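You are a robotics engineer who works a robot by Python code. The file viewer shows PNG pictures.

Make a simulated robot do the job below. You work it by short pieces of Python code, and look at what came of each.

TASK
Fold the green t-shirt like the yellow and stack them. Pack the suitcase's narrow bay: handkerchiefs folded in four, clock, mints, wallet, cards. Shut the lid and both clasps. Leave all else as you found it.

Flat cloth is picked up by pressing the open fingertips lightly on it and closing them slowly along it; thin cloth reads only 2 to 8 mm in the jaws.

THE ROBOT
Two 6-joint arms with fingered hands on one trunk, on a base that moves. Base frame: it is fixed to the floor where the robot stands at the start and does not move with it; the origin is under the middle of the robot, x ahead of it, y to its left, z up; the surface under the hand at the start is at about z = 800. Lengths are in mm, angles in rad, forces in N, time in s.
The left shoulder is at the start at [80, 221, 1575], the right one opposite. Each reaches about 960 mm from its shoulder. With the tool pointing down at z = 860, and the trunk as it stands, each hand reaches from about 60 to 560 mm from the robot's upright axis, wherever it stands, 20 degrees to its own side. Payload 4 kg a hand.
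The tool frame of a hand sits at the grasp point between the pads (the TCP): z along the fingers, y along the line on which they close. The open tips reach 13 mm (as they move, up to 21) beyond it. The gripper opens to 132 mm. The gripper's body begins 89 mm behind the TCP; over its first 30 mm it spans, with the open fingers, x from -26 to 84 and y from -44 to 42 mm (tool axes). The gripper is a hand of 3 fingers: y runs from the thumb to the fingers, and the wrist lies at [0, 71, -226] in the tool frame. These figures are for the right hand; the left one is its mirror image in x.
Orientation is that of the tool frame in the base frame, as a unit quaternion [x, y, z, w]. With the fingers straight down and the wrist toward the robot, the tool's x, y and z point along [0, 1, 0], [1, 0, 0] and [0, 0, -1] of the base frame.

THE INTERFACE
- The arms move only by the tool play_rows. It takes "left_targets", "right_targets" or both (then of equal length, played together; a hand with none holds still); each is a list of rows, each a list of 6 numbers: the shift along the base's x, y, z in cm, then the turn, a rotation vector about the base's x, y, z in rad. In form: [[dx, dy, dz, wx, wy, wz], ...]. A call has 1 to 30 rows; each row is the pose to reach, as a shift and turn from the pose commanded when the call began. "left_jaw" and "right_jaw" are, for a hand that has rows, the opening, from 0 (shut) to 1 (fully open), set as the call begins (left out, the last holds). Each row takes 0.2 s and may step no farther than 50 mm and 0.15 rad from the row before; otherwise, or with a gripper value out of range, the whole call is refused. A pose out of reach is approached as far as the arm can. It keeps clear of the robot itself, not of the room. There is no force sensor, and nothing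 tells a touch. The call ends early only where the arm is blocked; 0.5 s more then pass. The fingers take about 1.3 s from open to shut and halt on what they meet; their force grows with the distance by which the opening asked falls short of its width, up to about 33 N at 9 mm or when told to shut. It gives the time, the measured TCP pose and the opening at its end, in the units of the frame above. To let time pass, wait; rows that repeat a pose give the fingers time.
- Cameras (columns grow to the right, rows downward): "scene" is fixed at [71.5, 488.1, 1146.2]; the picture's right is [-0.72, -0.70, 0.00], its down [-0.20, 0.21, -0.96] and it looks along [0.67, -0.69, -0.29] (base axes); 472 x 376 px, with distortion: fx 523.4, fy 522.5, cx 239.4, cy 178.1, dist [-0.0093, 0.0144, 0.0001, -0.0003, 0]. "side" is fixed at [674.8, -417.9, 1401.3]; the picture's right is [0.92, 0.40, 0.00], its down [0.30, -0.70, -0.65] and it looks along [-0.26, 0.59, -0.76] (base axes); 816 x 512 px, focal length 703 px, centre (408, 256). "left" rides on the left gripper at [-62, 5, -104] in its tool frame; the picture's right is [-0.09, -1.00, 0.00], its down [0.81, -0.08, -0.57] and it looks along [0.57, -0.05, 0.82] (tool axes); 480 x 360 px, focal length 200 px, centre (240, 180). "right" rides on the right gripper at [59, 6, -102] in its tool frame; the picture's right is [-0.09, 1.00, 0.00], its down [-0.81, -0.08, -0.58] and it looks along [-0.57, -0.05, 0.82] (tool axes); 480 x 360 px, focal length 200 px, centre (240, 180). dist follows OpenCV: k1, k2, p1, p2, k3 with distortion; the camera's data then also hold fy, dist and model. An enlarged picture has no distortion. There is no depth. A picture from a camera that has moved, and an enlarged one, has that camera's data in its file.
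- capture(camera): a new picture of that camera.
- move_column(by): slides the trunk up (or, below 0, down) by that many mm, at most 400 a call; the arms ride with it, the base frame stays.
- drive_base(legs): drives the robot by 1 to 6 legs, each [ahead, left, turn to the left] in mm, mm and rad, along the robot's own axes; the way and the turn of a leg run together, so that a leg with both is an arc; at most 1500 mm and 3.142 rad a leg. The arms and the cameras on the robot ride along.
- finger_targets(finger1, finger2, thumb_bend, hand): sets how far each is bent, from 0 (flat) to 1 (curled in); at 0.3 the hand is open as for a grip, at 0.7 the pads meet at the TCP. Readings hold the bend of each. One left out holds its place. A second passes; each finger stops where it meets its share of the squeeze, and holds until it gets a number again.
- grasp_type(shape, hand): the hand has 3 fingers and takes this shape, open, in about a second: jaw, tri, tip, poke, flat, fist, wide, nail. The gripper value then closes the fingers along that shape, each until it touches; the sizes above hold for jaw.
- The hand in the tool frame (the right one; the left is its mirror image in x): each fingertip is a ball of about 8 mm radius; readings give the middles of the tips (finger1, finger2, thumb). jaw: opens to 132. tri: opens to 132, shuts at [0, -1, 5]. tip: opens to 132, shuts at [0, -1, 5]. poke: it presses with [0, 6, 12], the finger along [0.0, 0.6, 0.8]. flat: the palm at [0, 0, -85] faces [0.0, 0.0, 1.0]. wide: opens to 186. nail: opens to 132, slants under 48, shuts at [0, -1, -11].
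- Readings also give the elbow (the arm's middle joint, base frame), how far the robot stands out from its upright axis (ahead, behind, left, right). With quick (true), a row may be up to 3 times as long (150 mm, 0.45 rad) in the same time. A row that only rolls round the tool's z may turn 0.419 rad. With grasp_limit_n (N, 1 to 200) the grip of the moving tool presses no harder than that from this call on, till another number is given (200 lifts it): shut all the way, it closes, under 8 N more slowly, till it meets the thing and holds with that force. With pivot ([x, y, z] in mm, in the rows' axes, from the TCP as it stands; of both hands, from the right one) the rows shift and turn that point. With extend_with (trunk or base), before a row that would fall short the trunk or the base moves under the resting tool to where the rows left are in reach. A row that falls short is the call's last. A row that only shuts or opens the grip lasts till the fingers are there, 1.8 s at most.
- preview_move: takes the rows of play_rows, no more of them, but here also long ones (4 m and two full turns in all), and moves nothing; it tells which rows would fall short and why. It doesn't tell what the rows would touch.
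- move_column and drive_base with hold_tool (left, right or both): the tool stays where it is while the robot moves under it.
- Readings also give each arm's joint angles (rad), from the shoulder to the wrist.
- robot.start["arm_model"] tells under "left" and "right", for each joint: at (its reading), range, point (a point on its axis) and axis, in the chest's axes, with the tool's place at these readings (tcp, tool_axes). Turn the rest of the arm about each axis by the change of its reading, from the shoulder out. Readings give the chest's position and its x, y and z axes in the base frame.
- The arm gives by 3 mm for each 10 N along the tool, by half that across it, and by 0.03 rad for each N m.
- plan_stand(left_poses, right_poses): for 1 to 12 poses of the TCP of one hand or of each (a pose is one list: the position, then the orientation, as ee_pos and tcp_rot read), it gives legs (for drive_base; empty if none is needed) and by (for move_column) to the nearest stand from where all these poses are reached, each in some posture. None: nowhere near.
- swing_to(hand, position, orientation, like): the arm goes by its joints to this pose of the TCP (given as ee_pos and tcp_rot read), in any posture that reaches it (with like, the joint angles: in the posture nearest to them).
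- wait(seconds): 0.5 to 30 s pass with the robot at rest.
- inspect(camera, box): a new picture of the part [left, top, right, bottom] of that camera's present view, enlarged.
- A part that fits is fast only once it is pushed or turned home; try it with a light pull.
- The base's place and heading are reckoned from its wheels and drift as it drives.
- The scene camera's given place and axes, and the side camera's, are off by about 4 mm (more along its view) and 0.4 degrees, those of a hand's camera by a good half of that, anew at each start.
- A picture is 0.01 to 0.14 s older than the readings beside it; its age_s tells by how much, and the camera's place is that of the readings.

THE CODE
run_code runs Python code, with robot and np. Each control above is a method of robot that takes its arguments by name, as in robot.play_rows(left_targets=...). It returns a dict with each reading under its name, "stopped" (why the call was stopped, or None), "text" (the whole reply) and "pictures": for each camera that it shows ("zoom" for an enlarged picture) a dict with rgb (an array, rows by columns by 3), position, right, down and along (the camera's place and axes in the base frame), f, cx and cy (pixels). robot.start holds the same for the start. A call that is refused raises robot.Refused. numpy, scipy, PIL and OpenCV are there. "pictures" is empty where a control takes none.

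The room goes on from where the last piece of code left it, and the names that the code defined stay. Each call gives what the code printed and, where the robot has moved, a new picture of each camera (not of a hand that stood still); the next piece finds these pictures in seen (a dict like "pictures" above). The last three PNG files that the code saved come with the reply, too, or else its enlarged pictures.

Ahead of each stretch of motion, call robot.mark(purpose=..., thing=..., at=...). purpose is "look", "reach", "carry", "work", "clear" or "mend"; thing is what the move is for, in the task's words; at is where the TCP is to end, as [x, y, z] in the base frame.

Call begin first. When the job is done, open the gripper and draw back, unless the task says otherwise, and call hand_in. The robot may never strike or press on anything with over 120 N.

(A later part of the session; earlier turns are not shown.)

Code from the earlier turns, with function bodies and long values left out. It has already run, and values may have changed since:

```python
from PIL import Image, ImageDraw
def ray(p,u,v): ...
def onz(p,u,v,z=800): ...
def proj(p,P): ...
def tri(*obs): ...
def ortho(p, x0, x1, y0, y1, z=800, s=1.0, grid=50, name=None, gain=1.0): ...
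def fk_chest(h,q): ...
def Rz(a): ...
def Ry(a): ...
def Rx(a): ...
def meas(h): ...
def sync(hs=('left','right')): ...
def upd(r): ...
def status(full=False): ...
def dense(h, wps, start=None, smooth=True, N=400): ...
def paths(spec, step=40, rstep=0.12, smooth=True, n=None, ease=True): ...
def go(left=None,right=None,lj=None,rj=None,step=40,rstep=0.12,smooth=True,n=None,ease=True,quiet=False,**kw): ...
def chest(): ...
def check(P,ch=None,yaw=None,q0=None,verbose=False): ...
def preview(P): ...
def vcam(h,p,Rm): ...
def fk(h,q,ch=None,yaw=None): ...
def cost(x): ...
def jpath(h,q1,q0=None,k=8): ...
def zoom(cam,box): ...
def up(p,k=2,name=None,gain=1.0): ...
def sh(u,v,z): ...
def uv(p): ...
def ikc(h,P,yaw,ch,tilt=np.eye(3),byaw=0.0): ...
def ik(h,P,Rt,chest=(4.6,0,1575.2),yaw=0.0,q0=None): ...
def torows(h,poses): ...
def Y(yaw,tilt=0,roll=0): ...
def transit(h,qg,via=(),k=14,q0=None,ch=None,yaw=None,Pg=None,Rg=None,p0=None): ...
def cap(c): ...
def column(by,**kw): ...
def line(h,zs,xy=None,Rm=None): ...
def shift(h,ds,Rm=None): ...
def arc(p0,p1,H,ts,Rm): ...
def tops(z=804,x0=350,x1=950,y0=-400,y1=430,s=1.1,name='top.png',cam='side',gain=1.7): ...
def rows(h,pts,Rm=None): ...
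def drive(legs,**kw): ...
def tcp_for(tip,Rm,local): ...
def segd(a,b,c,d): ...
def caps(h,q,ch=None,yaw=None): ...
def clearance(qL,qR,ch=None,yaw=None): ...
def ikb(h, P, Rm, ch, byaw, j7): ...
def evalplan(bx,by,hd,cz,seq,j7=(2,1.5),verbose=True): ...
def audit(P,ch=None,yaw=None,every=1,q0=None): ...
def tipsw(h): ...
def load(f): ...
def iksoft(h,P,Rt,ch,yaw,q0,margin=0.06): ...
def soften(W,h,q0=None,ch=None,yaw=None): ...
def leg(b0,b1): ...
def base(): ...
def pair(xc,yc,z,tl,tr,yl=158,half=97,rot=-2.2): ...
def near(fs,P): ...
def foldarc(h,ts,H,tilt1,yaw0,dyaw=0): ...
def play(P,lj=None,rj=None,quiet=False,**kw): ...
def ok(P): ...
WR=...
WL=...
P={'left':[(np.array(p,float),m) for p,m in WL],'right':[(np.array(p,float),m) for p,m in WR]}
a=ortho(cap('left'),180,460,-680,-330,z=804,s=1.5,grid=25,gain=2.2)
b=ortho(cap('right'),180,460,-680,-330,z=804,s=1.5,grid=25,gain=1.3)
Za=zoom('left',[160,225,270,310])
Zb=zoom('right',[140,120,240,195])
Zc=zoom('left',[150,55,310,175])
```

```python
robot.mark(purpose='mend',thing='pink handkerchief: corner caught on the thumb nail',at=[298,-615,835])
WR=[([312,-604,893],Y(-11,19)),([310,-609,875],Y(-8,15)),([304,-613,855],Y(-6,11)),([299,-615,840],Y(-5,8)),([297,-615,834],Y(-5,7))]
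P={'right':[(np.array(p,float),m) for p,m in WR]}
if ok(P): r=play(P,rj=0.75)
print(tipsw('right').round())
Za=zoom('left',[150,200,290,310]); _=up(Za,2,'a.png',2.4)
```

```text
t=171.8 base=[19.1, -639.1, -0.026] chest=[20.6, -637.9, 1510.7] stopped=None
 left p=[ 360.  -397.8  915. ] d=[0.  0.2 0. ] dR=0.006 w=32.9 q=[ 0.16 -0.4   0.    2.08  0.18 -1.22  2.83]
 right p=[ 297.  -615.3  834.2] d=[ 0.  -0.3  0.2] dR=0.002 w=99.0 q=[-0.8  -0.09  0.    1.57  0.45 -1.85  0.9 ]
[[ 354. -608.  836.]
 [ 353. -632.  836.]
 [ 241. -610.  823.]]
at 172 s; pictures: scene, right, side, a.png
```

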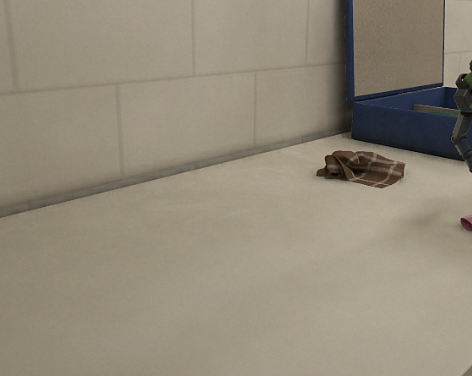

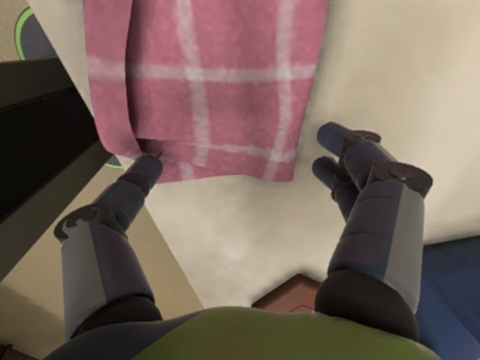

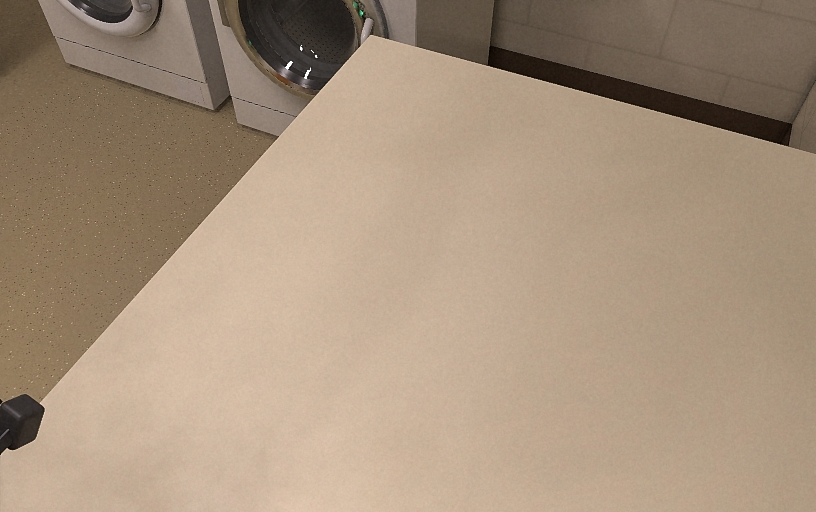

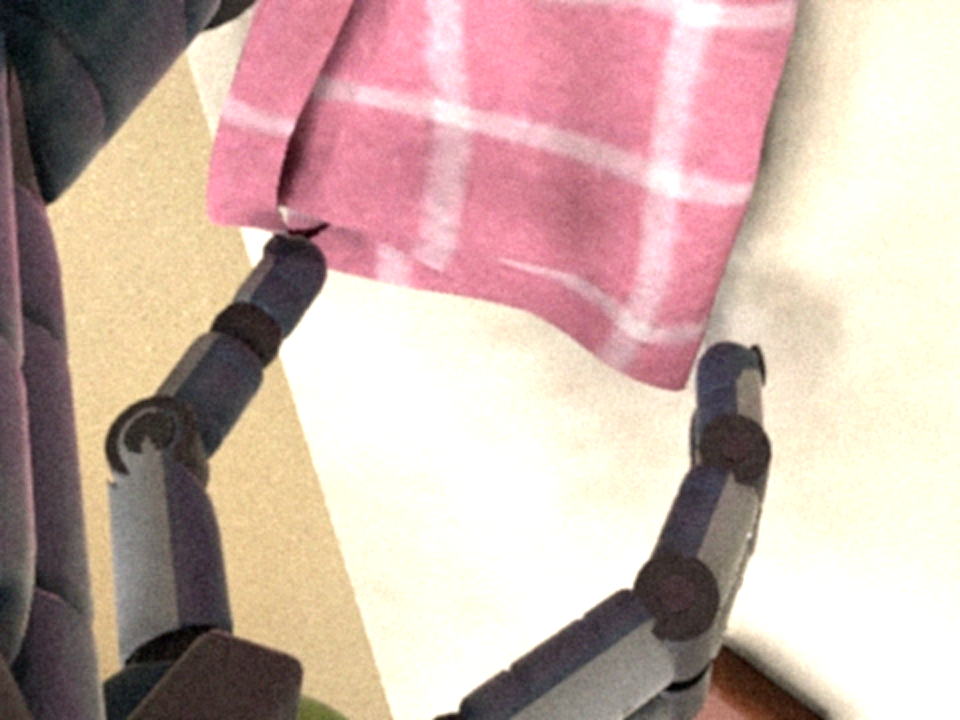

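```python
a=ortho(seen['left'] if 'left' in seen else cap('left'),170,450,-680,-330,z=806,s=1.5,grid=25,gain=2.2); b=ortho(cap('right'),170,450,-680,-330,z=806,s=1.5,grid=25,gain=1.3)
a=ortho(cap('left'),170,450,-680,-330,z=806,s=1.5,grid=25,gain=2.2)
Image.fromarray(np.hstack([a,b])).save('a.png')
Zb=zoom('right',[100,115,190,183]); _=up(Zb,2,'b.png',1.7)
Zc=zoom('left',[165,215,225,260]); _=up(Zc,2,'c.png',2.3)
```

```text
at 172 s; pictures: a.png, b.png, c.png
```

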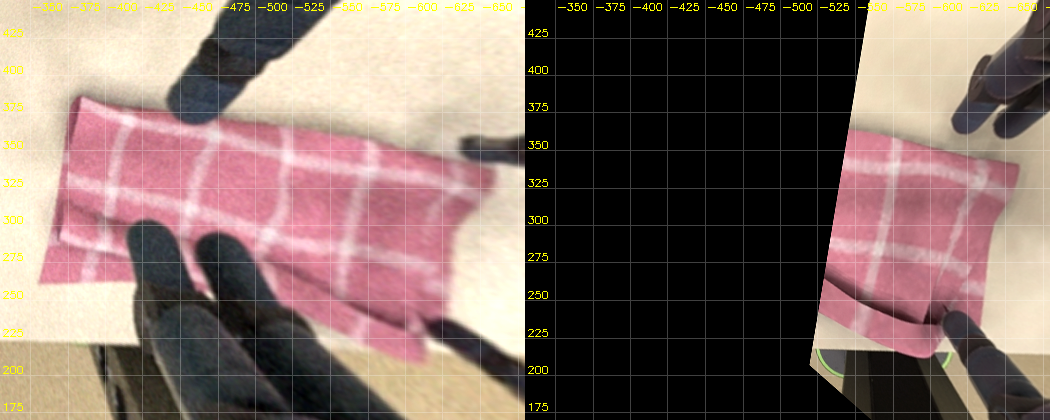

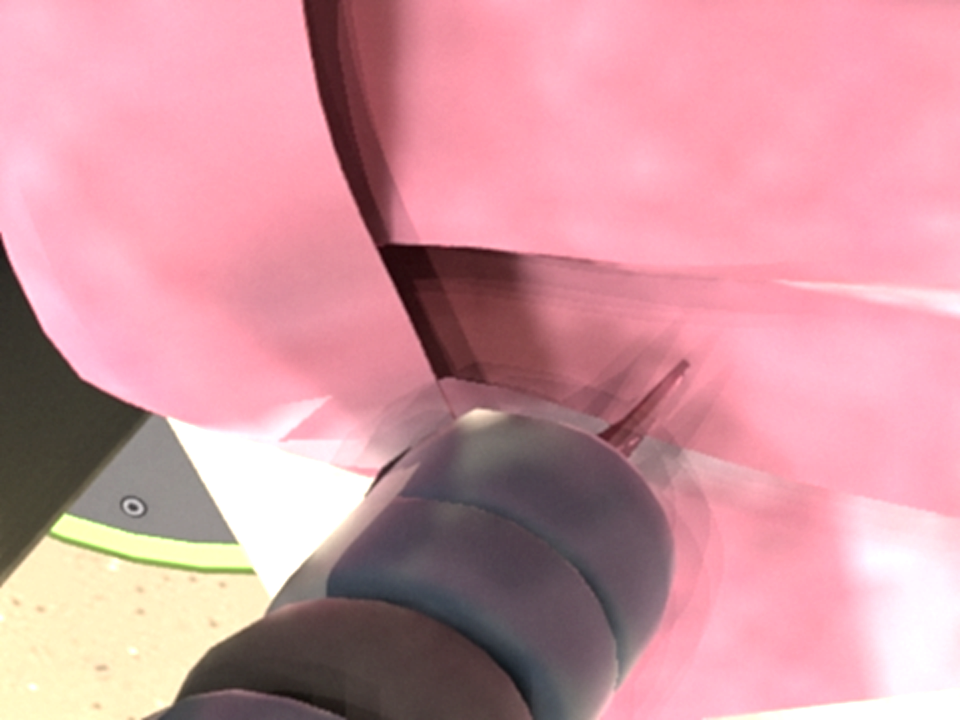

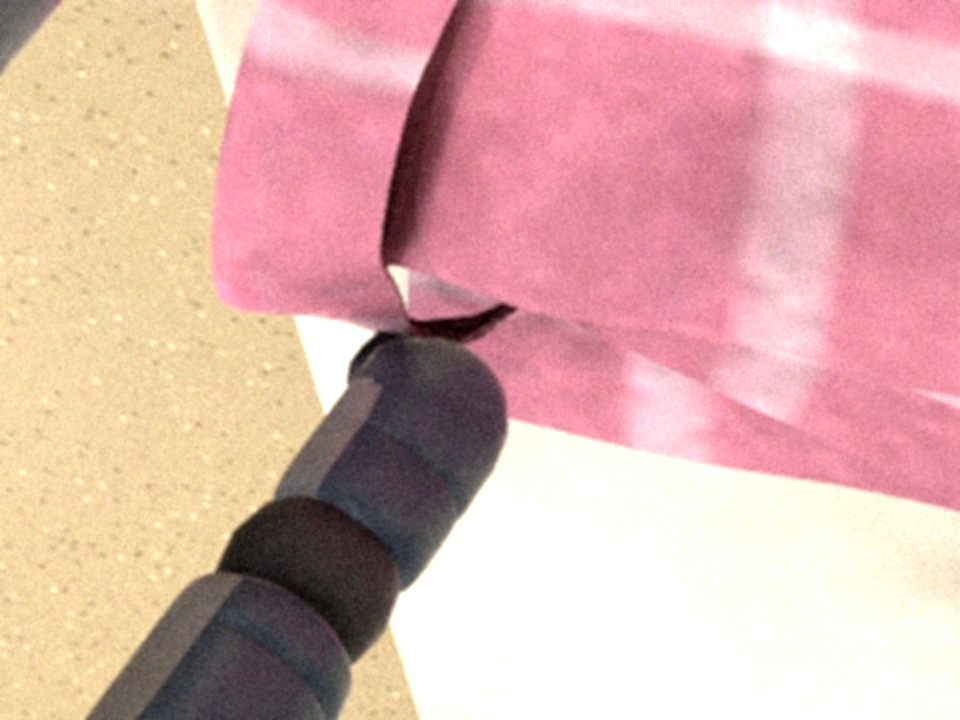

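```python
th=[0,-57.5,4]
T=[([262,-616,856],Y(-5,14)),([310,-624,900],Y(-5,24)),([365,-632,926],Y(-5,30))]
W=[(tcp_for(t,m,th),m) for t,m in T]
P=paths({'right':W},step=20,rstep=0.08); q=check(P)
if ok(P): r=play(P)
Za=zoom('left',[150,60,370,310]); _=up(Za,2,'a.png',2.4)
```

```text
right rows 10 max err 0.0 max dq 0.07 q end [-0.7  -0.08  0.    1.92  0.16 -1.94  0.8 ]
t=174.6 base=[19.1, -639.1, -0.026] chest=[20.6, -638.0, 1510.7] stopped=None
 left p=[ 360.1 -397.9  915. ] d=[0.1 0.1 0. ] dR=0.006 w=32.9 q=[ 0.16 -0.4   0.    2.08  0.18 -1.22  2.83]
 right p=[ 412.3 -637.3  958.2] d=[-0.3 -0.3  0.1] dR=0.004 w=99.0 q=[-0.71 -0.09  0.    1.93  0.16 -1.94  0.8 ]
at 175 s; pictures: scene, right, side, a.png
```

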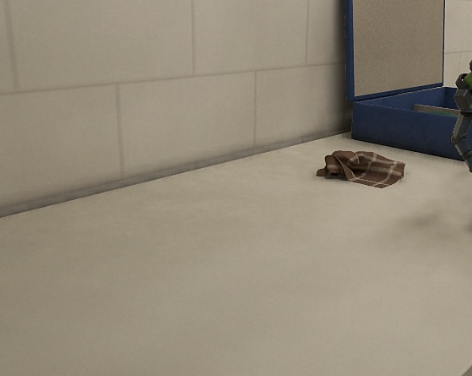

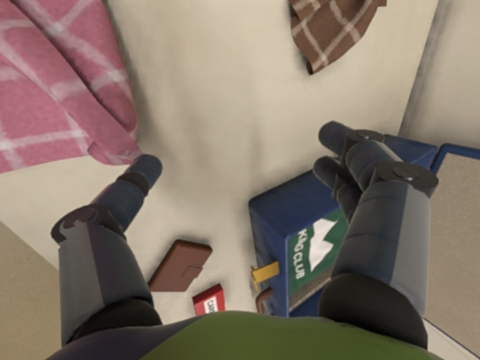

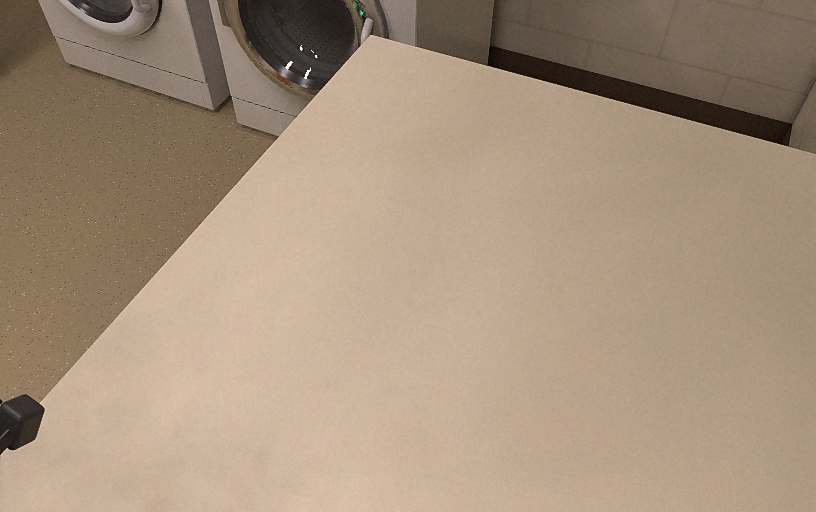

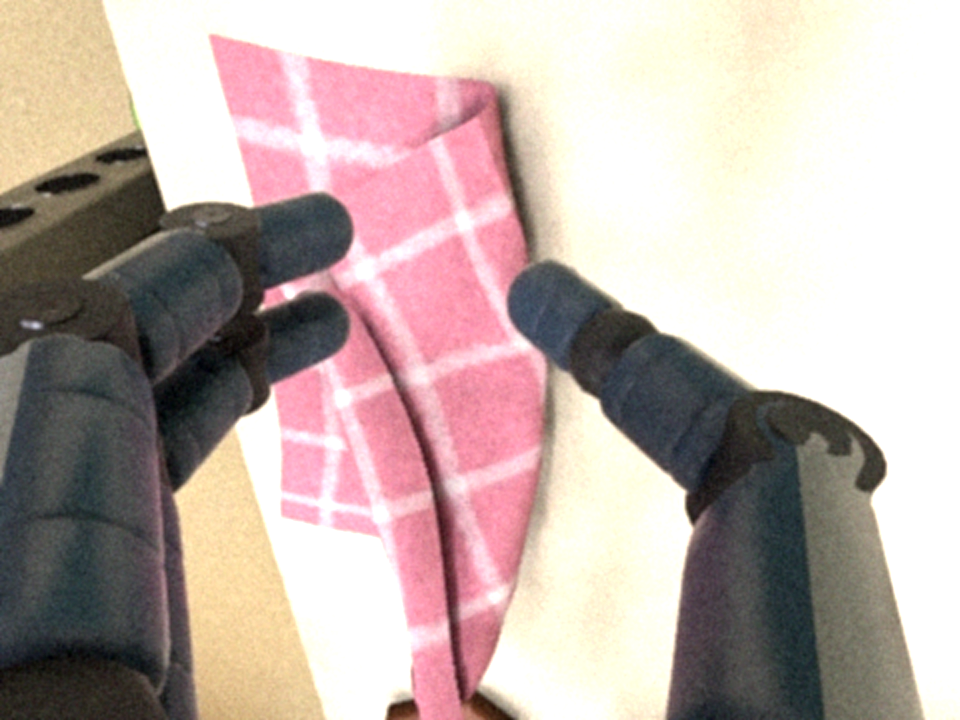

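```python
a=ortho(cap('left'),190,450,-680,-330,z=803,s=2.6,grid=25,gain=2.0,name='a.png')
Zc=zoom('left',[160,60,280,150]); _=up(Zc,2,'c.png',2.1)
Zb=zoom('right',[0,60,180,195]); _=up(Zb,2,'b.png',1.4)
```

```text
at 175 s; pictures: a.png, c.png, b.png
```

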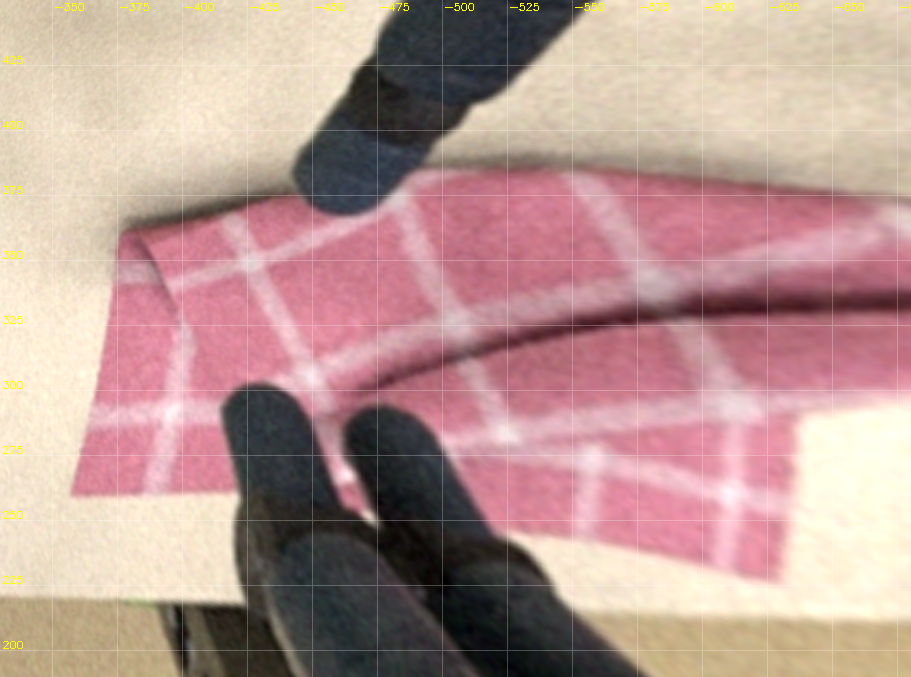

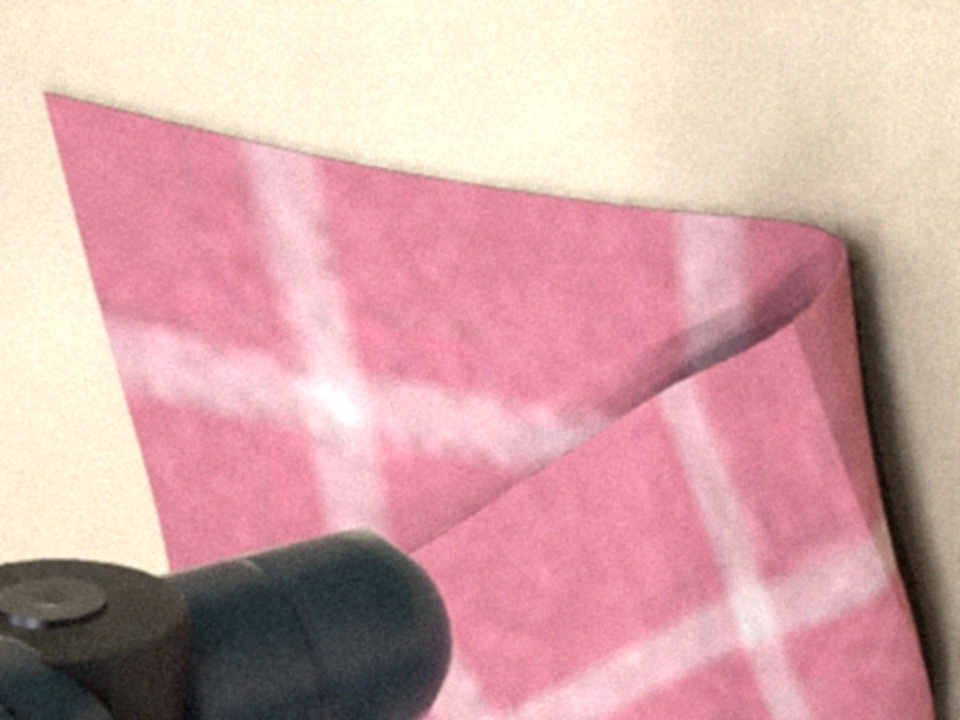

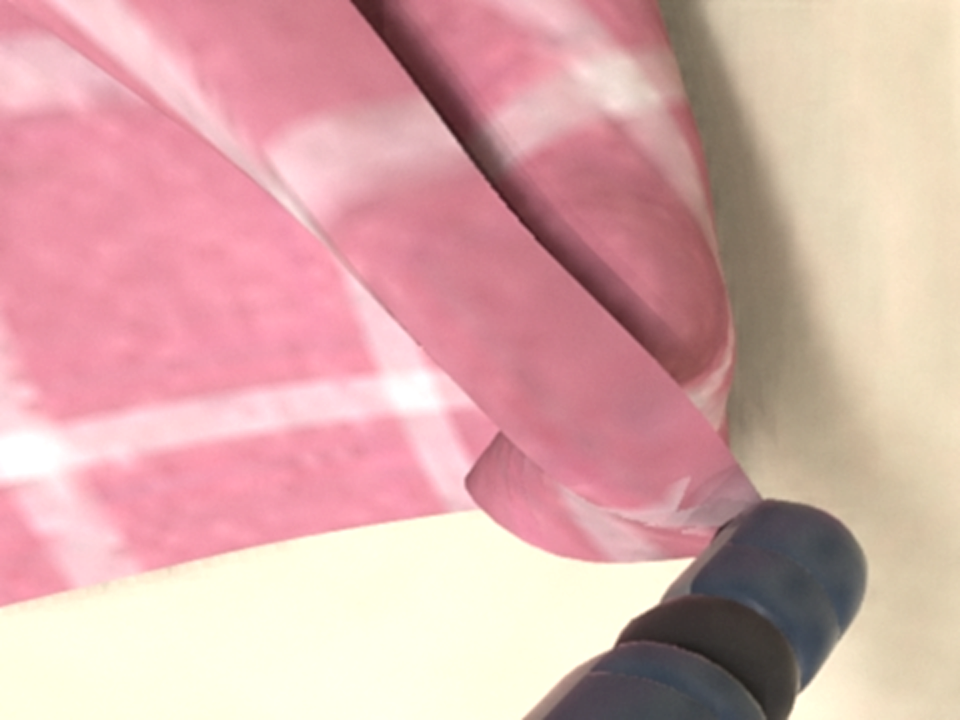

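```python
T=[([335,-622,897],Y(-5,26)),([298,-615,860],Y(-5,18)),([272,-612,830],Y(-5,10))]
W=[(tcp_for(t,m,th),m) for t,m in T]
P=paths({'right':W},step=16,rstep=0.08)
if ok(P): r=play(P)
a=ortho(cap('left'),190,450,-680,-330,z=803,s=1.5,grid=25,gain=2.0); b=ortho(cap('right'),190,450,-680,-330,z=803,s=1.5,grid=25,gain=1.3)
Image.fromarray(np.hstack([a,b])).save('a.png')
Za=zoom('left',[150,60,370,310]); _=up(Za,2,'b.png',2.1)
```

```text
t=177.6 base=[19.1, -639.1, -0.026] chest=[20.6, -637.9, 1510.7] stopped=None
 left p=[ 360.  -397.9  915. ] d=[0.  0.1 0. ] dR=0.006 w=32.9 q=[ 0.16 -0.4   0.    2.08  0.18 -1.22  2.83]
 right p=[ 327.6 -617.1  844. ] d=[-0.1 -0.1  0.1] dR=0.003 w=99.0 q=[-0.76 -0.06  0.    1.58  0.4  -1.86  0.87]
at 178 s; pictures: scene, right, side, a.png, b.png
```

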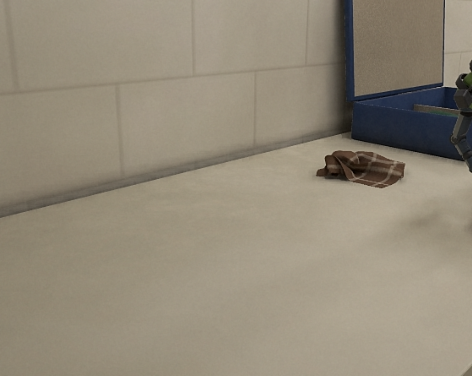

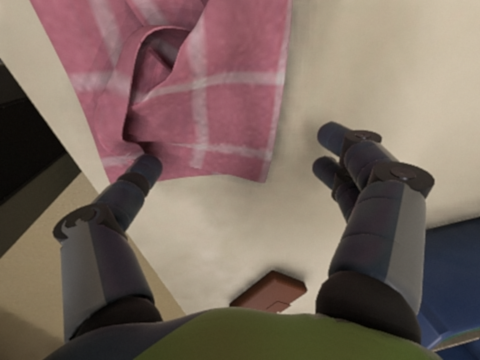

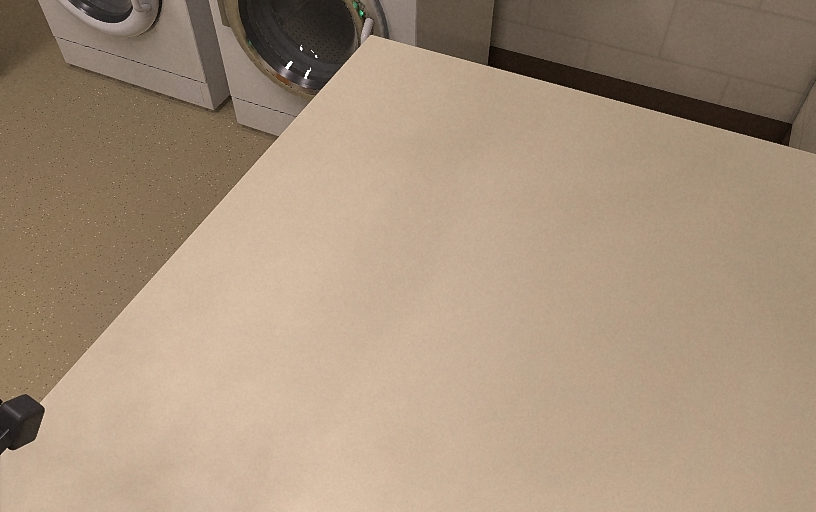

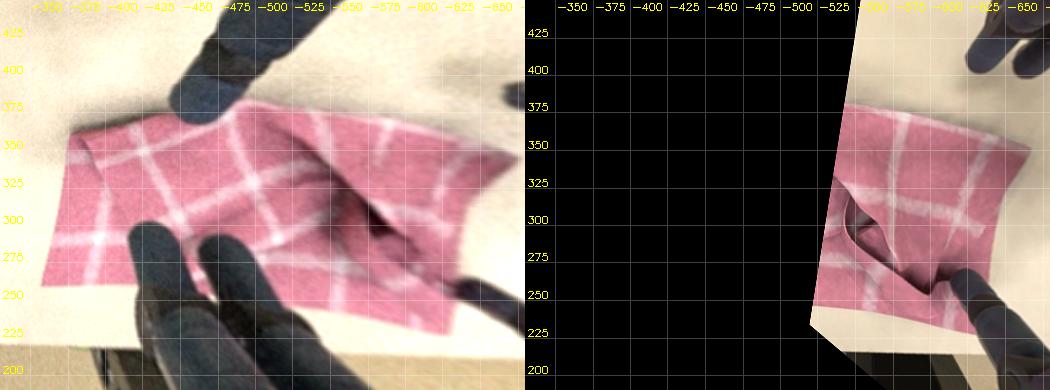

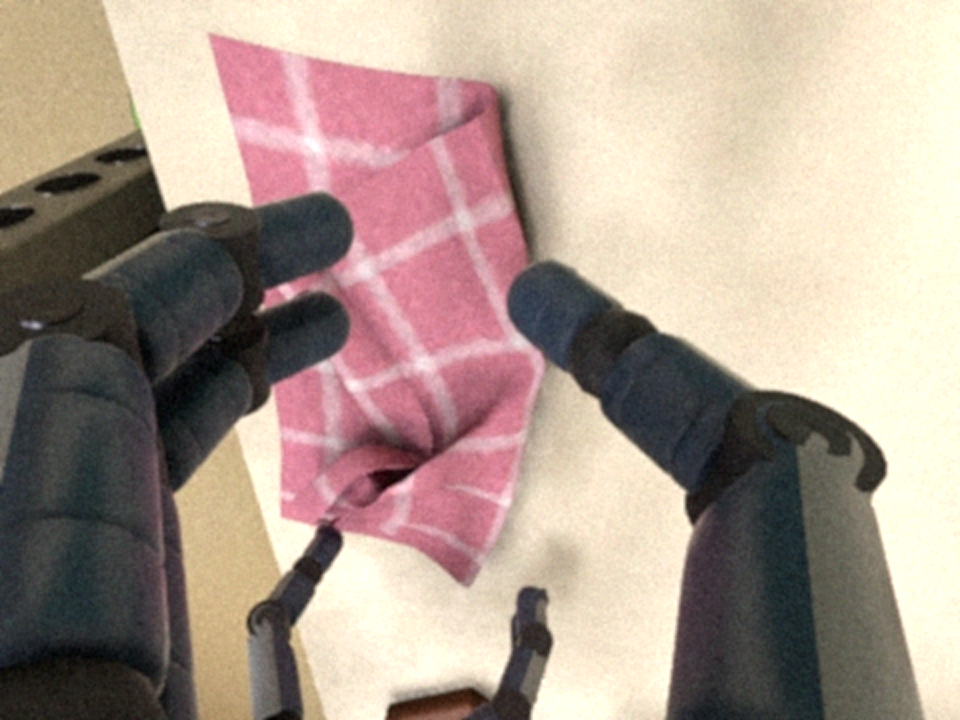

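```python
robot.mark(purpose='mend',thing='pink handkerchief: free the thumb nail',at=[290,-612,811])
W=[([316,-615,841],Y(-7,7)),([302,-613,834],Y(-9,4)),([292,-612,825],Y(-11,1)),([290,-612,816],Y(-12,-1)),([290,-612,812],Y(-12,-1)),([290,-612,811],Y(-12,-1))]
P={'right':[(np.array(p,float),m) for p,m in W]}
if ok(P):
    r=play(P,rj=0.15); print(tipsw('right').round(1))
    r=upd(robot.finger_targets(thumb_bend=0.3,hand='right')); status(True); print(tipsw('right').round(1))
Za=zoom('left',[150,200,290,310]); _=up(Za,2,'a.png',2.2)
```

```text
t=179.4 base=[19.1, -639.1, -0.026] chest=[20.8, -637.8, 1510.6] stopped=None
 left p=[ 360.1 -397.8  915. ] d=[0.1 0.2 0. ] dR=0.006 w=32.9 q=[ 0.16 -0.4   0.    2.08  0.18 -1.22  2.83]
 right p=[ 289.7 -611.8  811.1] d=[-0.3  0.2  0.1] dR=0.005 w=18.2 q=[-0.74 -0.03  0.    1.42  0.57 -1.83  0.95]
[[ 301.6 -601.6  809.9]
 [ 295.1 -625.1  809.3]
 [ 286.2 -611.4  814.5]]
t=180.8 base=[19.1, -639.1, -0.026] chest=[20.6, -637.9, 1510.6] stopped=None
 left p=[ 360.  -397.8  915. ] d=[0.  0.2 0. ] dR=0.006 w=32.9 q=[ 0.16 -0.4   0.    2.08  0.18 -1.22  2.83]
   tips=[[-11.9, 24.9, 4.3], [11.9, 24.4, 6.0], [0.5, -26.2, 3.8]] bend=[0.6, 0.6, 0.6]
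 right p=[ 290.1 -611.2  812.6] d=[0.1 0.8 1.6] dR=0.011 w=67.9 q=[-0.74 -0.03  0.    1.42  0.58 -1.83  0.95]
   tips=[[11.9, 8.4, 2.4], [-12.3, 8.0, 3.0], [-0.1, -73.4, 5.0]] bend=[0.71, 0.71, 0.3]
[[ 300.7 -601.3  810. ]
 [ 295.3 -624.9  809.4]
 [ 218.2 -596.   809.6]]
at 181 s; pictures: scene, right, side, a.png
```

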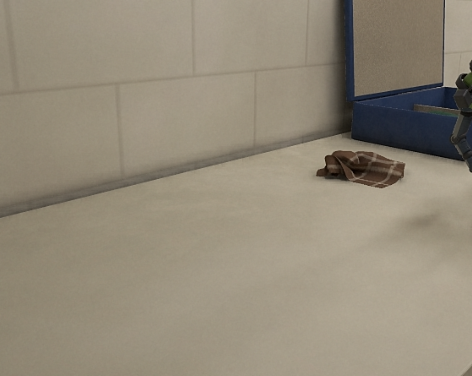

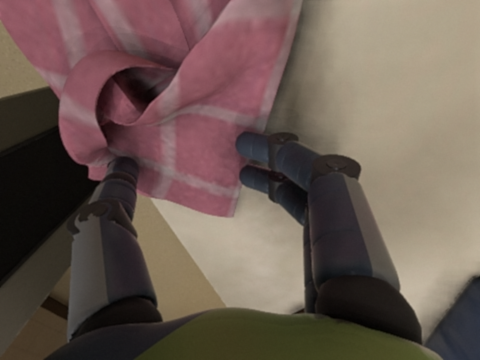

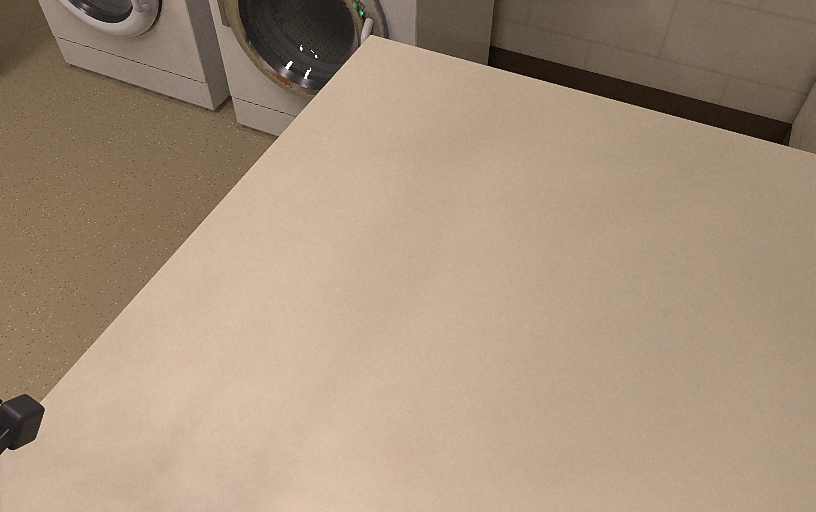

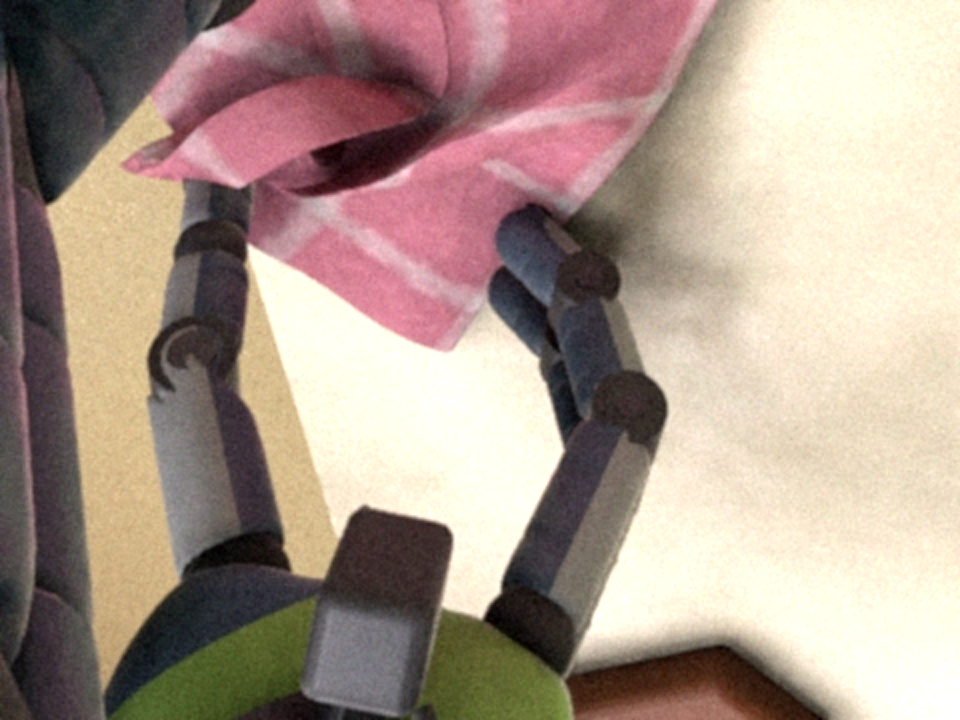

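```python
Zb=zoom('right',[40,50,220,220]); _=up(Zb,2,'b.png',1.5)
a=ortho(cap('left'),140,420,-680,-330,z=803,s=2.6,grid=25,gain=2.0,name='a.png')
Zc=zoom('left',[150,205,220,258]); _=up(Zc,2,'c.png',2.2)
```

```text
at 182 s; pictures: b.png, a.png, c.png
```

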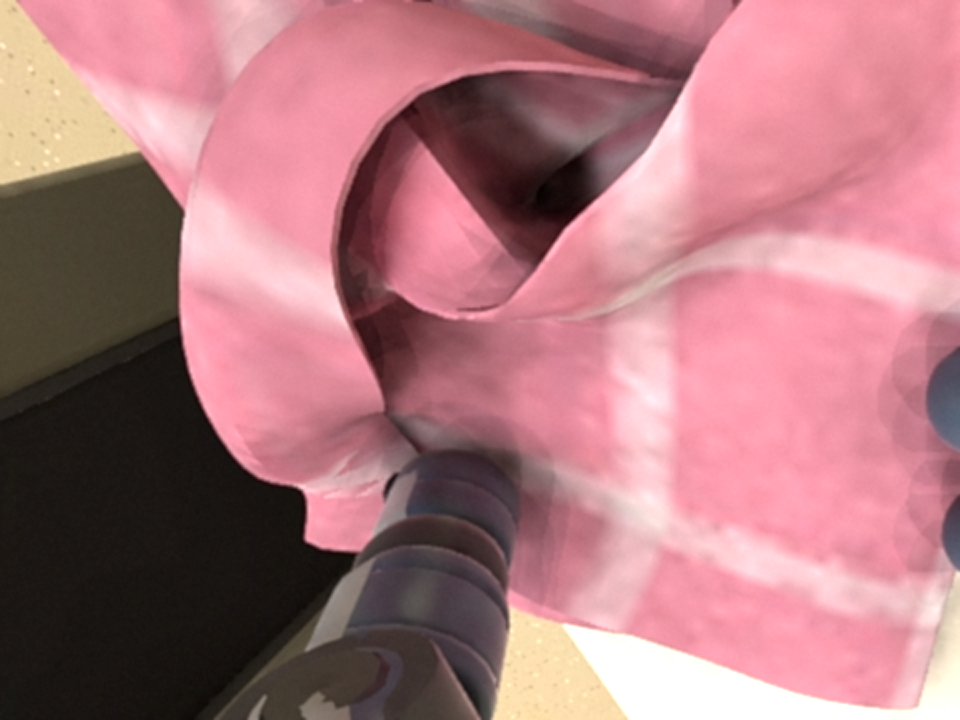

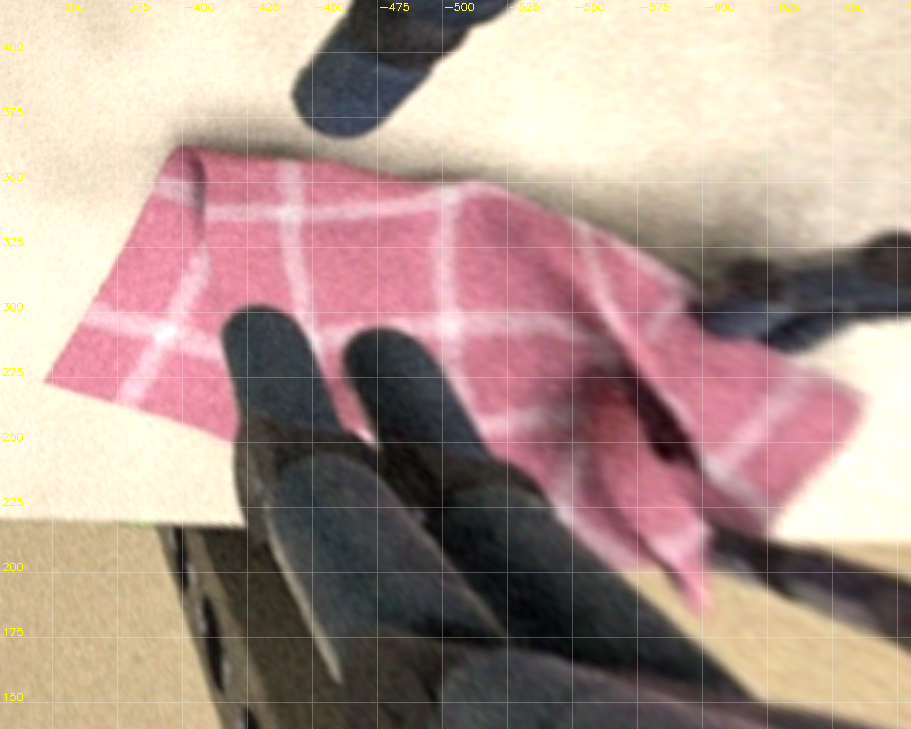

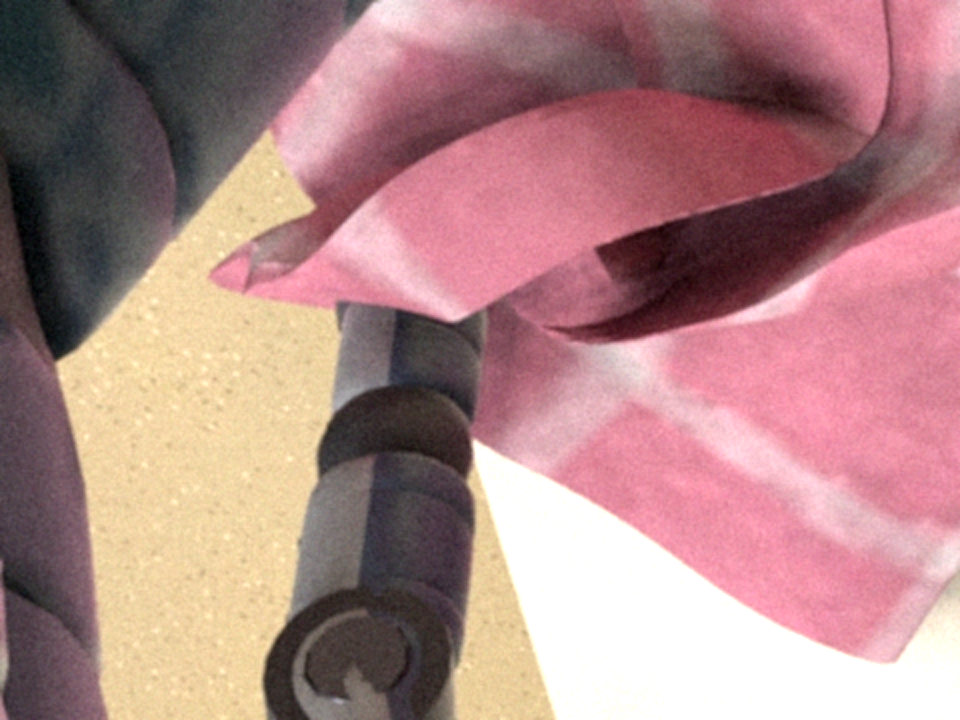

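```python
robot.mark(purpose='mend',thing='pink handkerchief: draw it back from the edge',at=[365,-628,850])
W=[([305,-615,811],Y(-12,0)),([325,-619,811.5],Y(-12,1)),([345,-623,812],Y(-12,2)),([362,-627,812.5],Y(-12,2)),([364,-627,816],Y(-12,3)),([364,-629,832],Y(-12,6)),([364,-633,852],Y(-12,9))]
P={'right':[(np.array(p,float),m) for p,m in W]}
if ok(P): r=play(P); print(tipsw('right').round(1))
a=ortho(cap('left'),160,440,-680,-330,z=803,s=2.6,grid=25,gain=2.0,name='a.png')
Zc=zoom('left',[160,200,280,290]); _=up(Zc,2,'c.png',2.2)
```

```text
t=183.8 base=[19.1, -639.1, -0.026] chest=[21.0, -637.8, 1510.7] stopped=None
 left p=[ 360.3 -397.8  915. ] d=[0.3 0.2 0. ] dR=0.006 w=32.9 q=[ 0.16 -0.4   0.    2.08  0.18 -1.22  2.83]
 right p=[ 363.8 -633.3  852.2] d=[-0.2 -0.3  0.2] dR=0.002 w=68.6 q=[-0.64 -0.02  0.    1.56  0.43 -1.88  0.87]
[[ 374.7 -623.4  851.5]
 [ 369.5 -647.   850.1]
 [ 291.6 -618.   836.9]]
at 184 s; pictures: scene, right, side, a.png, c.png
```

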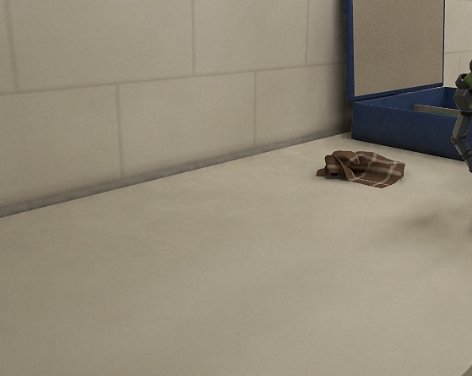

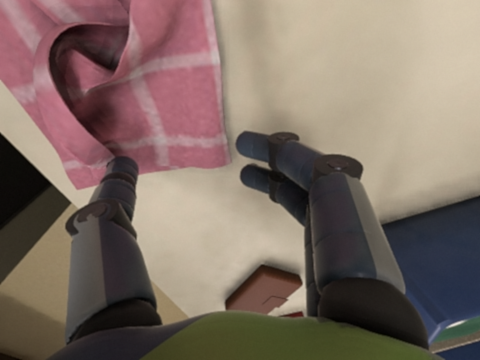

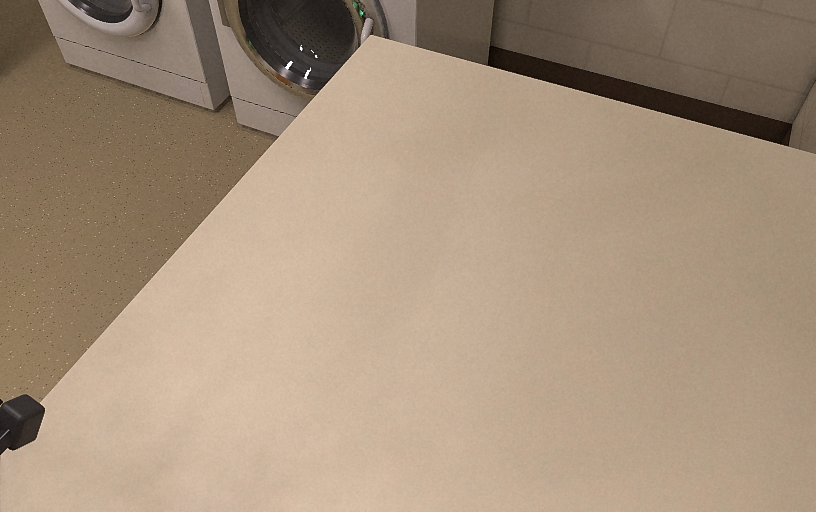

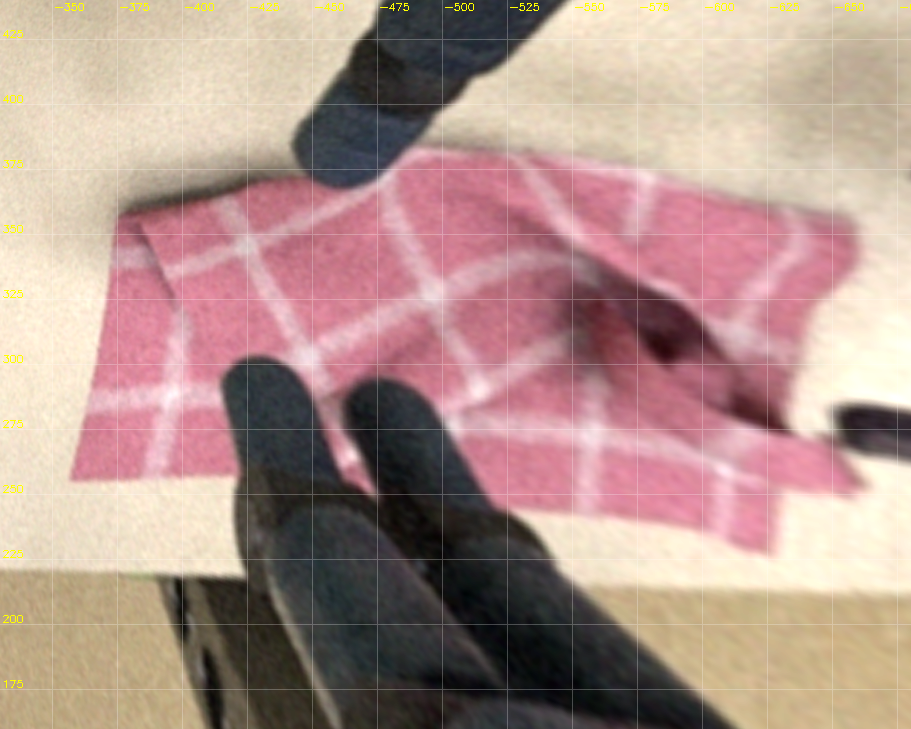

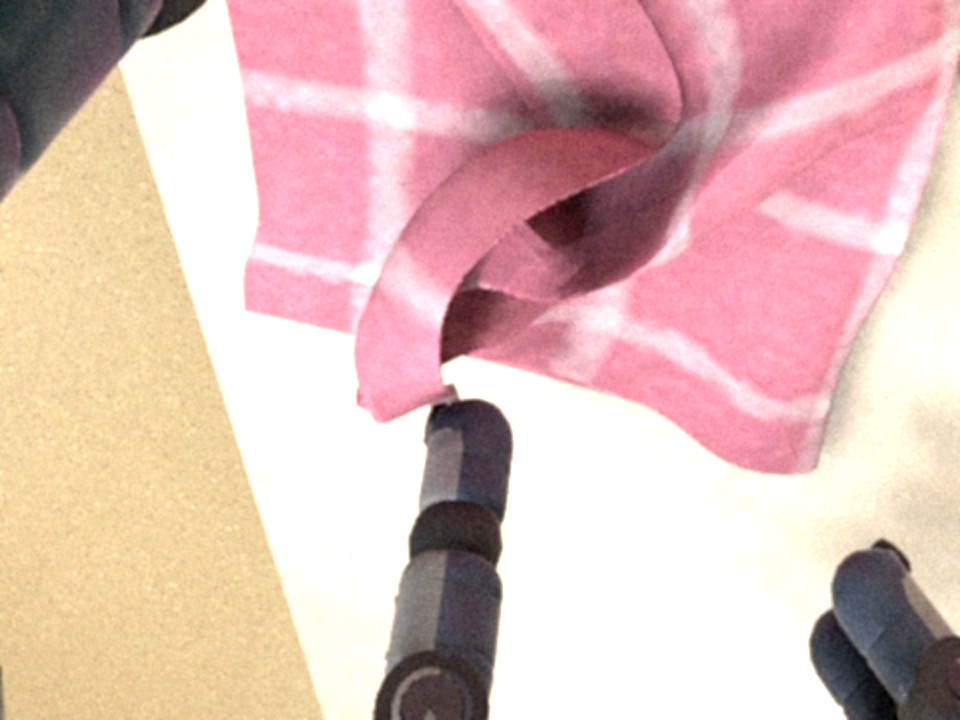

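```python
status(True)
print(tipsw('left')); print(tipsw('right'))
pl=cap('left'); pr=cap('right'); ps=cap('scene')
up(pl,2,'a.png',2.2); up(pr,2,'b.png',1.3); up(ps,2,'c.png',1.0)
```

```text
t=183.8 base=[19.1, -639.1, -0.026] chest=[21.0, -637.8, 1510.7] stopped=None
 left p=[ 360.3 -397.8  915. ] d=[0.3 0.2 0. ] dR=0.006 w=32.9 q=[ 0.16 -0.4   0.    2.08  0.18 -1.22  2.83]
   tips=[[-11.9, 24.9, 4.3], [11.9, 24.4, 6.0], [0.5, -26.2, 3.8]] bend=[0.6, 0.6, 0.6]
 right p=[ 363.8 -633.3  852.2] d=[-0.2 -0.3  0.2] dR=0.002 w=68.6 q=[-0.64 -0.02  0.    1.56  0.43 -1.88  0.87]
   tips=[[11.9, 8.4, 2.4], [-12.3, 8.0, 3.0], [-0.3, -75.3, 4.0]] bend=[0.71, 0.71, 0.29]
[[ 337.21 -382.09  915.43]
 [ 333.64 -405.67  914.39]
 [ 384.78 -402.44  906.03]]
[[ 374.73 -623.4   851.47]
 [ 369.48 -646.99  850.06]
 [ 291.58 -617.99  836.86]]
at 184 s; pictures: a.png, b.png, c.png
```

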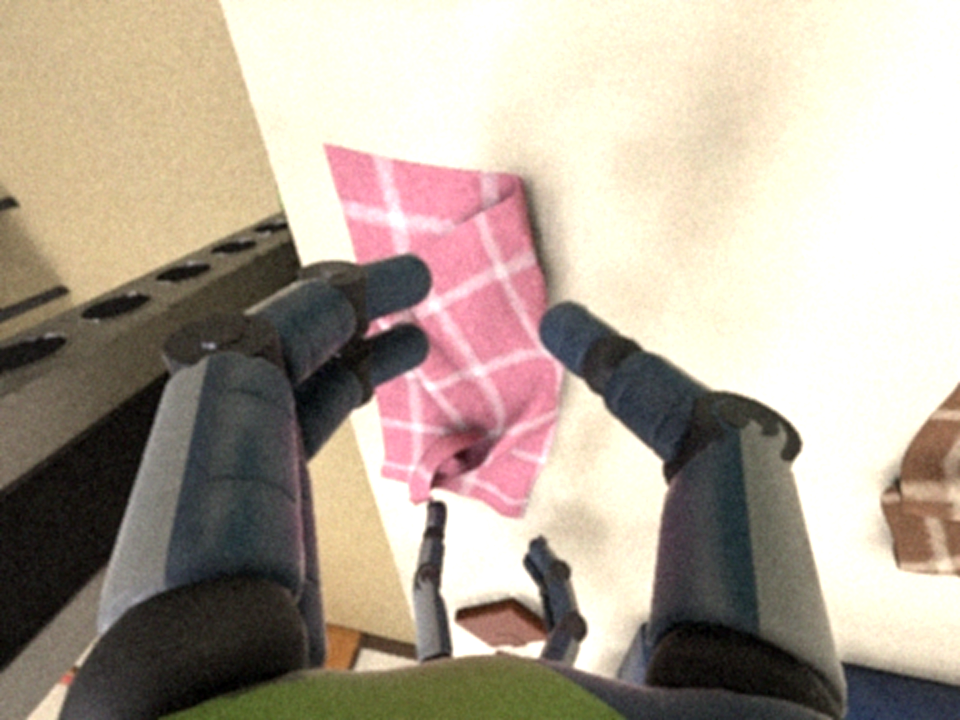

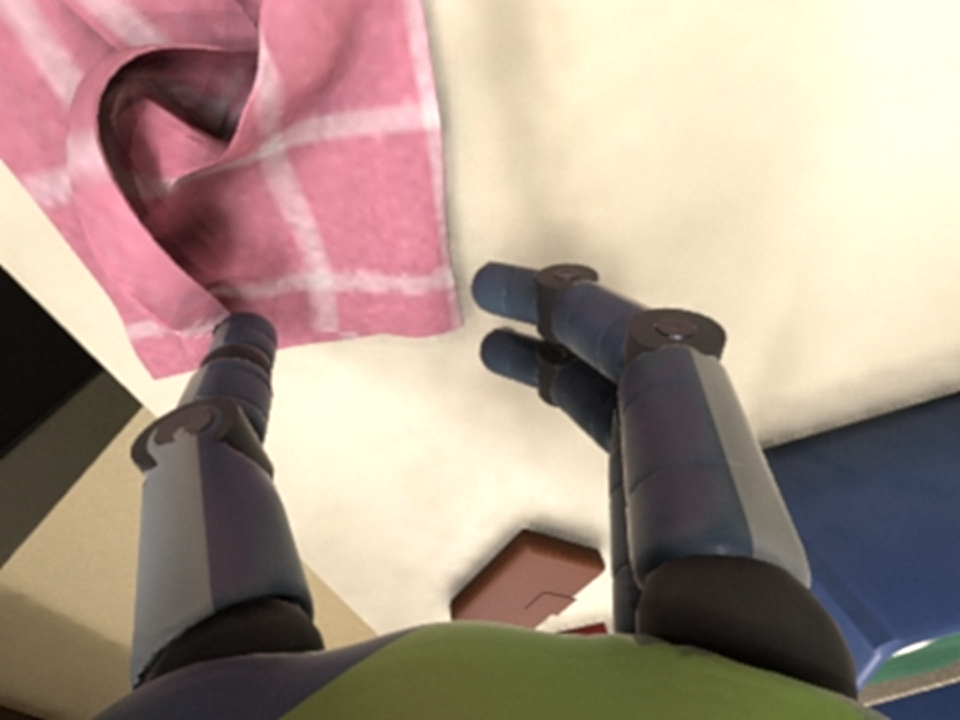

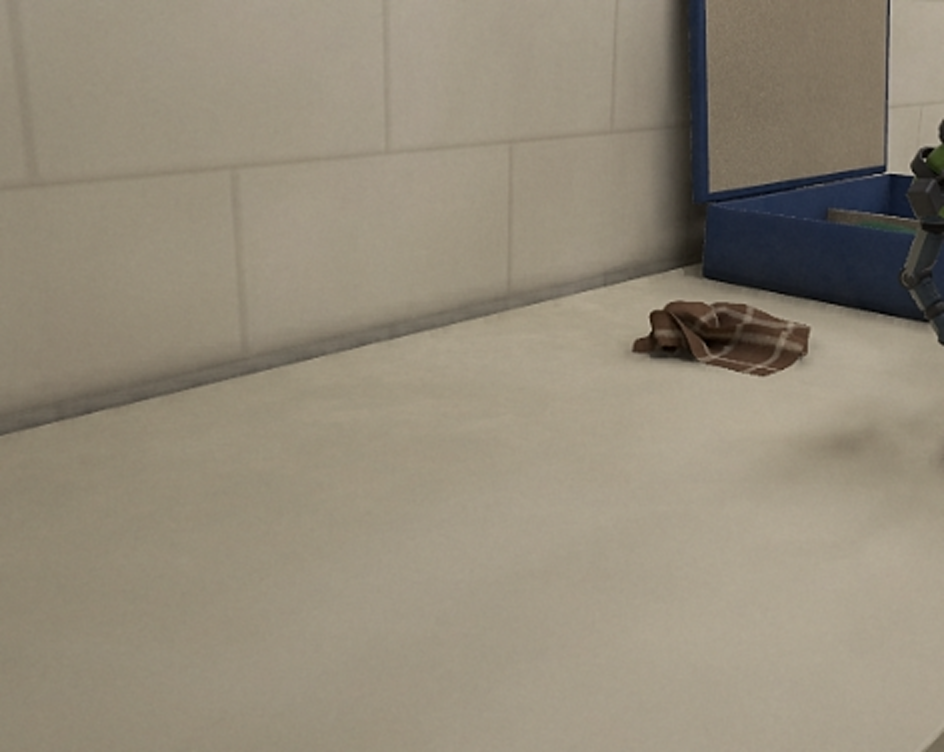

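```python
zl=zoom('left',[170,195,290,285]); zr=zoom('right',[50,110,190,215])
up(zl,2,'a.png',2.2); up(zr,2,'b.png',1.3)
ortho(pl,180,480,-720,-300,z=803,s=2.2,name='c.png',gain=2.0)
print(zl['rgb'].shape)
```

```text
(360, 480, 3)
at 184 s; pictures: a.png, b.png, c.png
```

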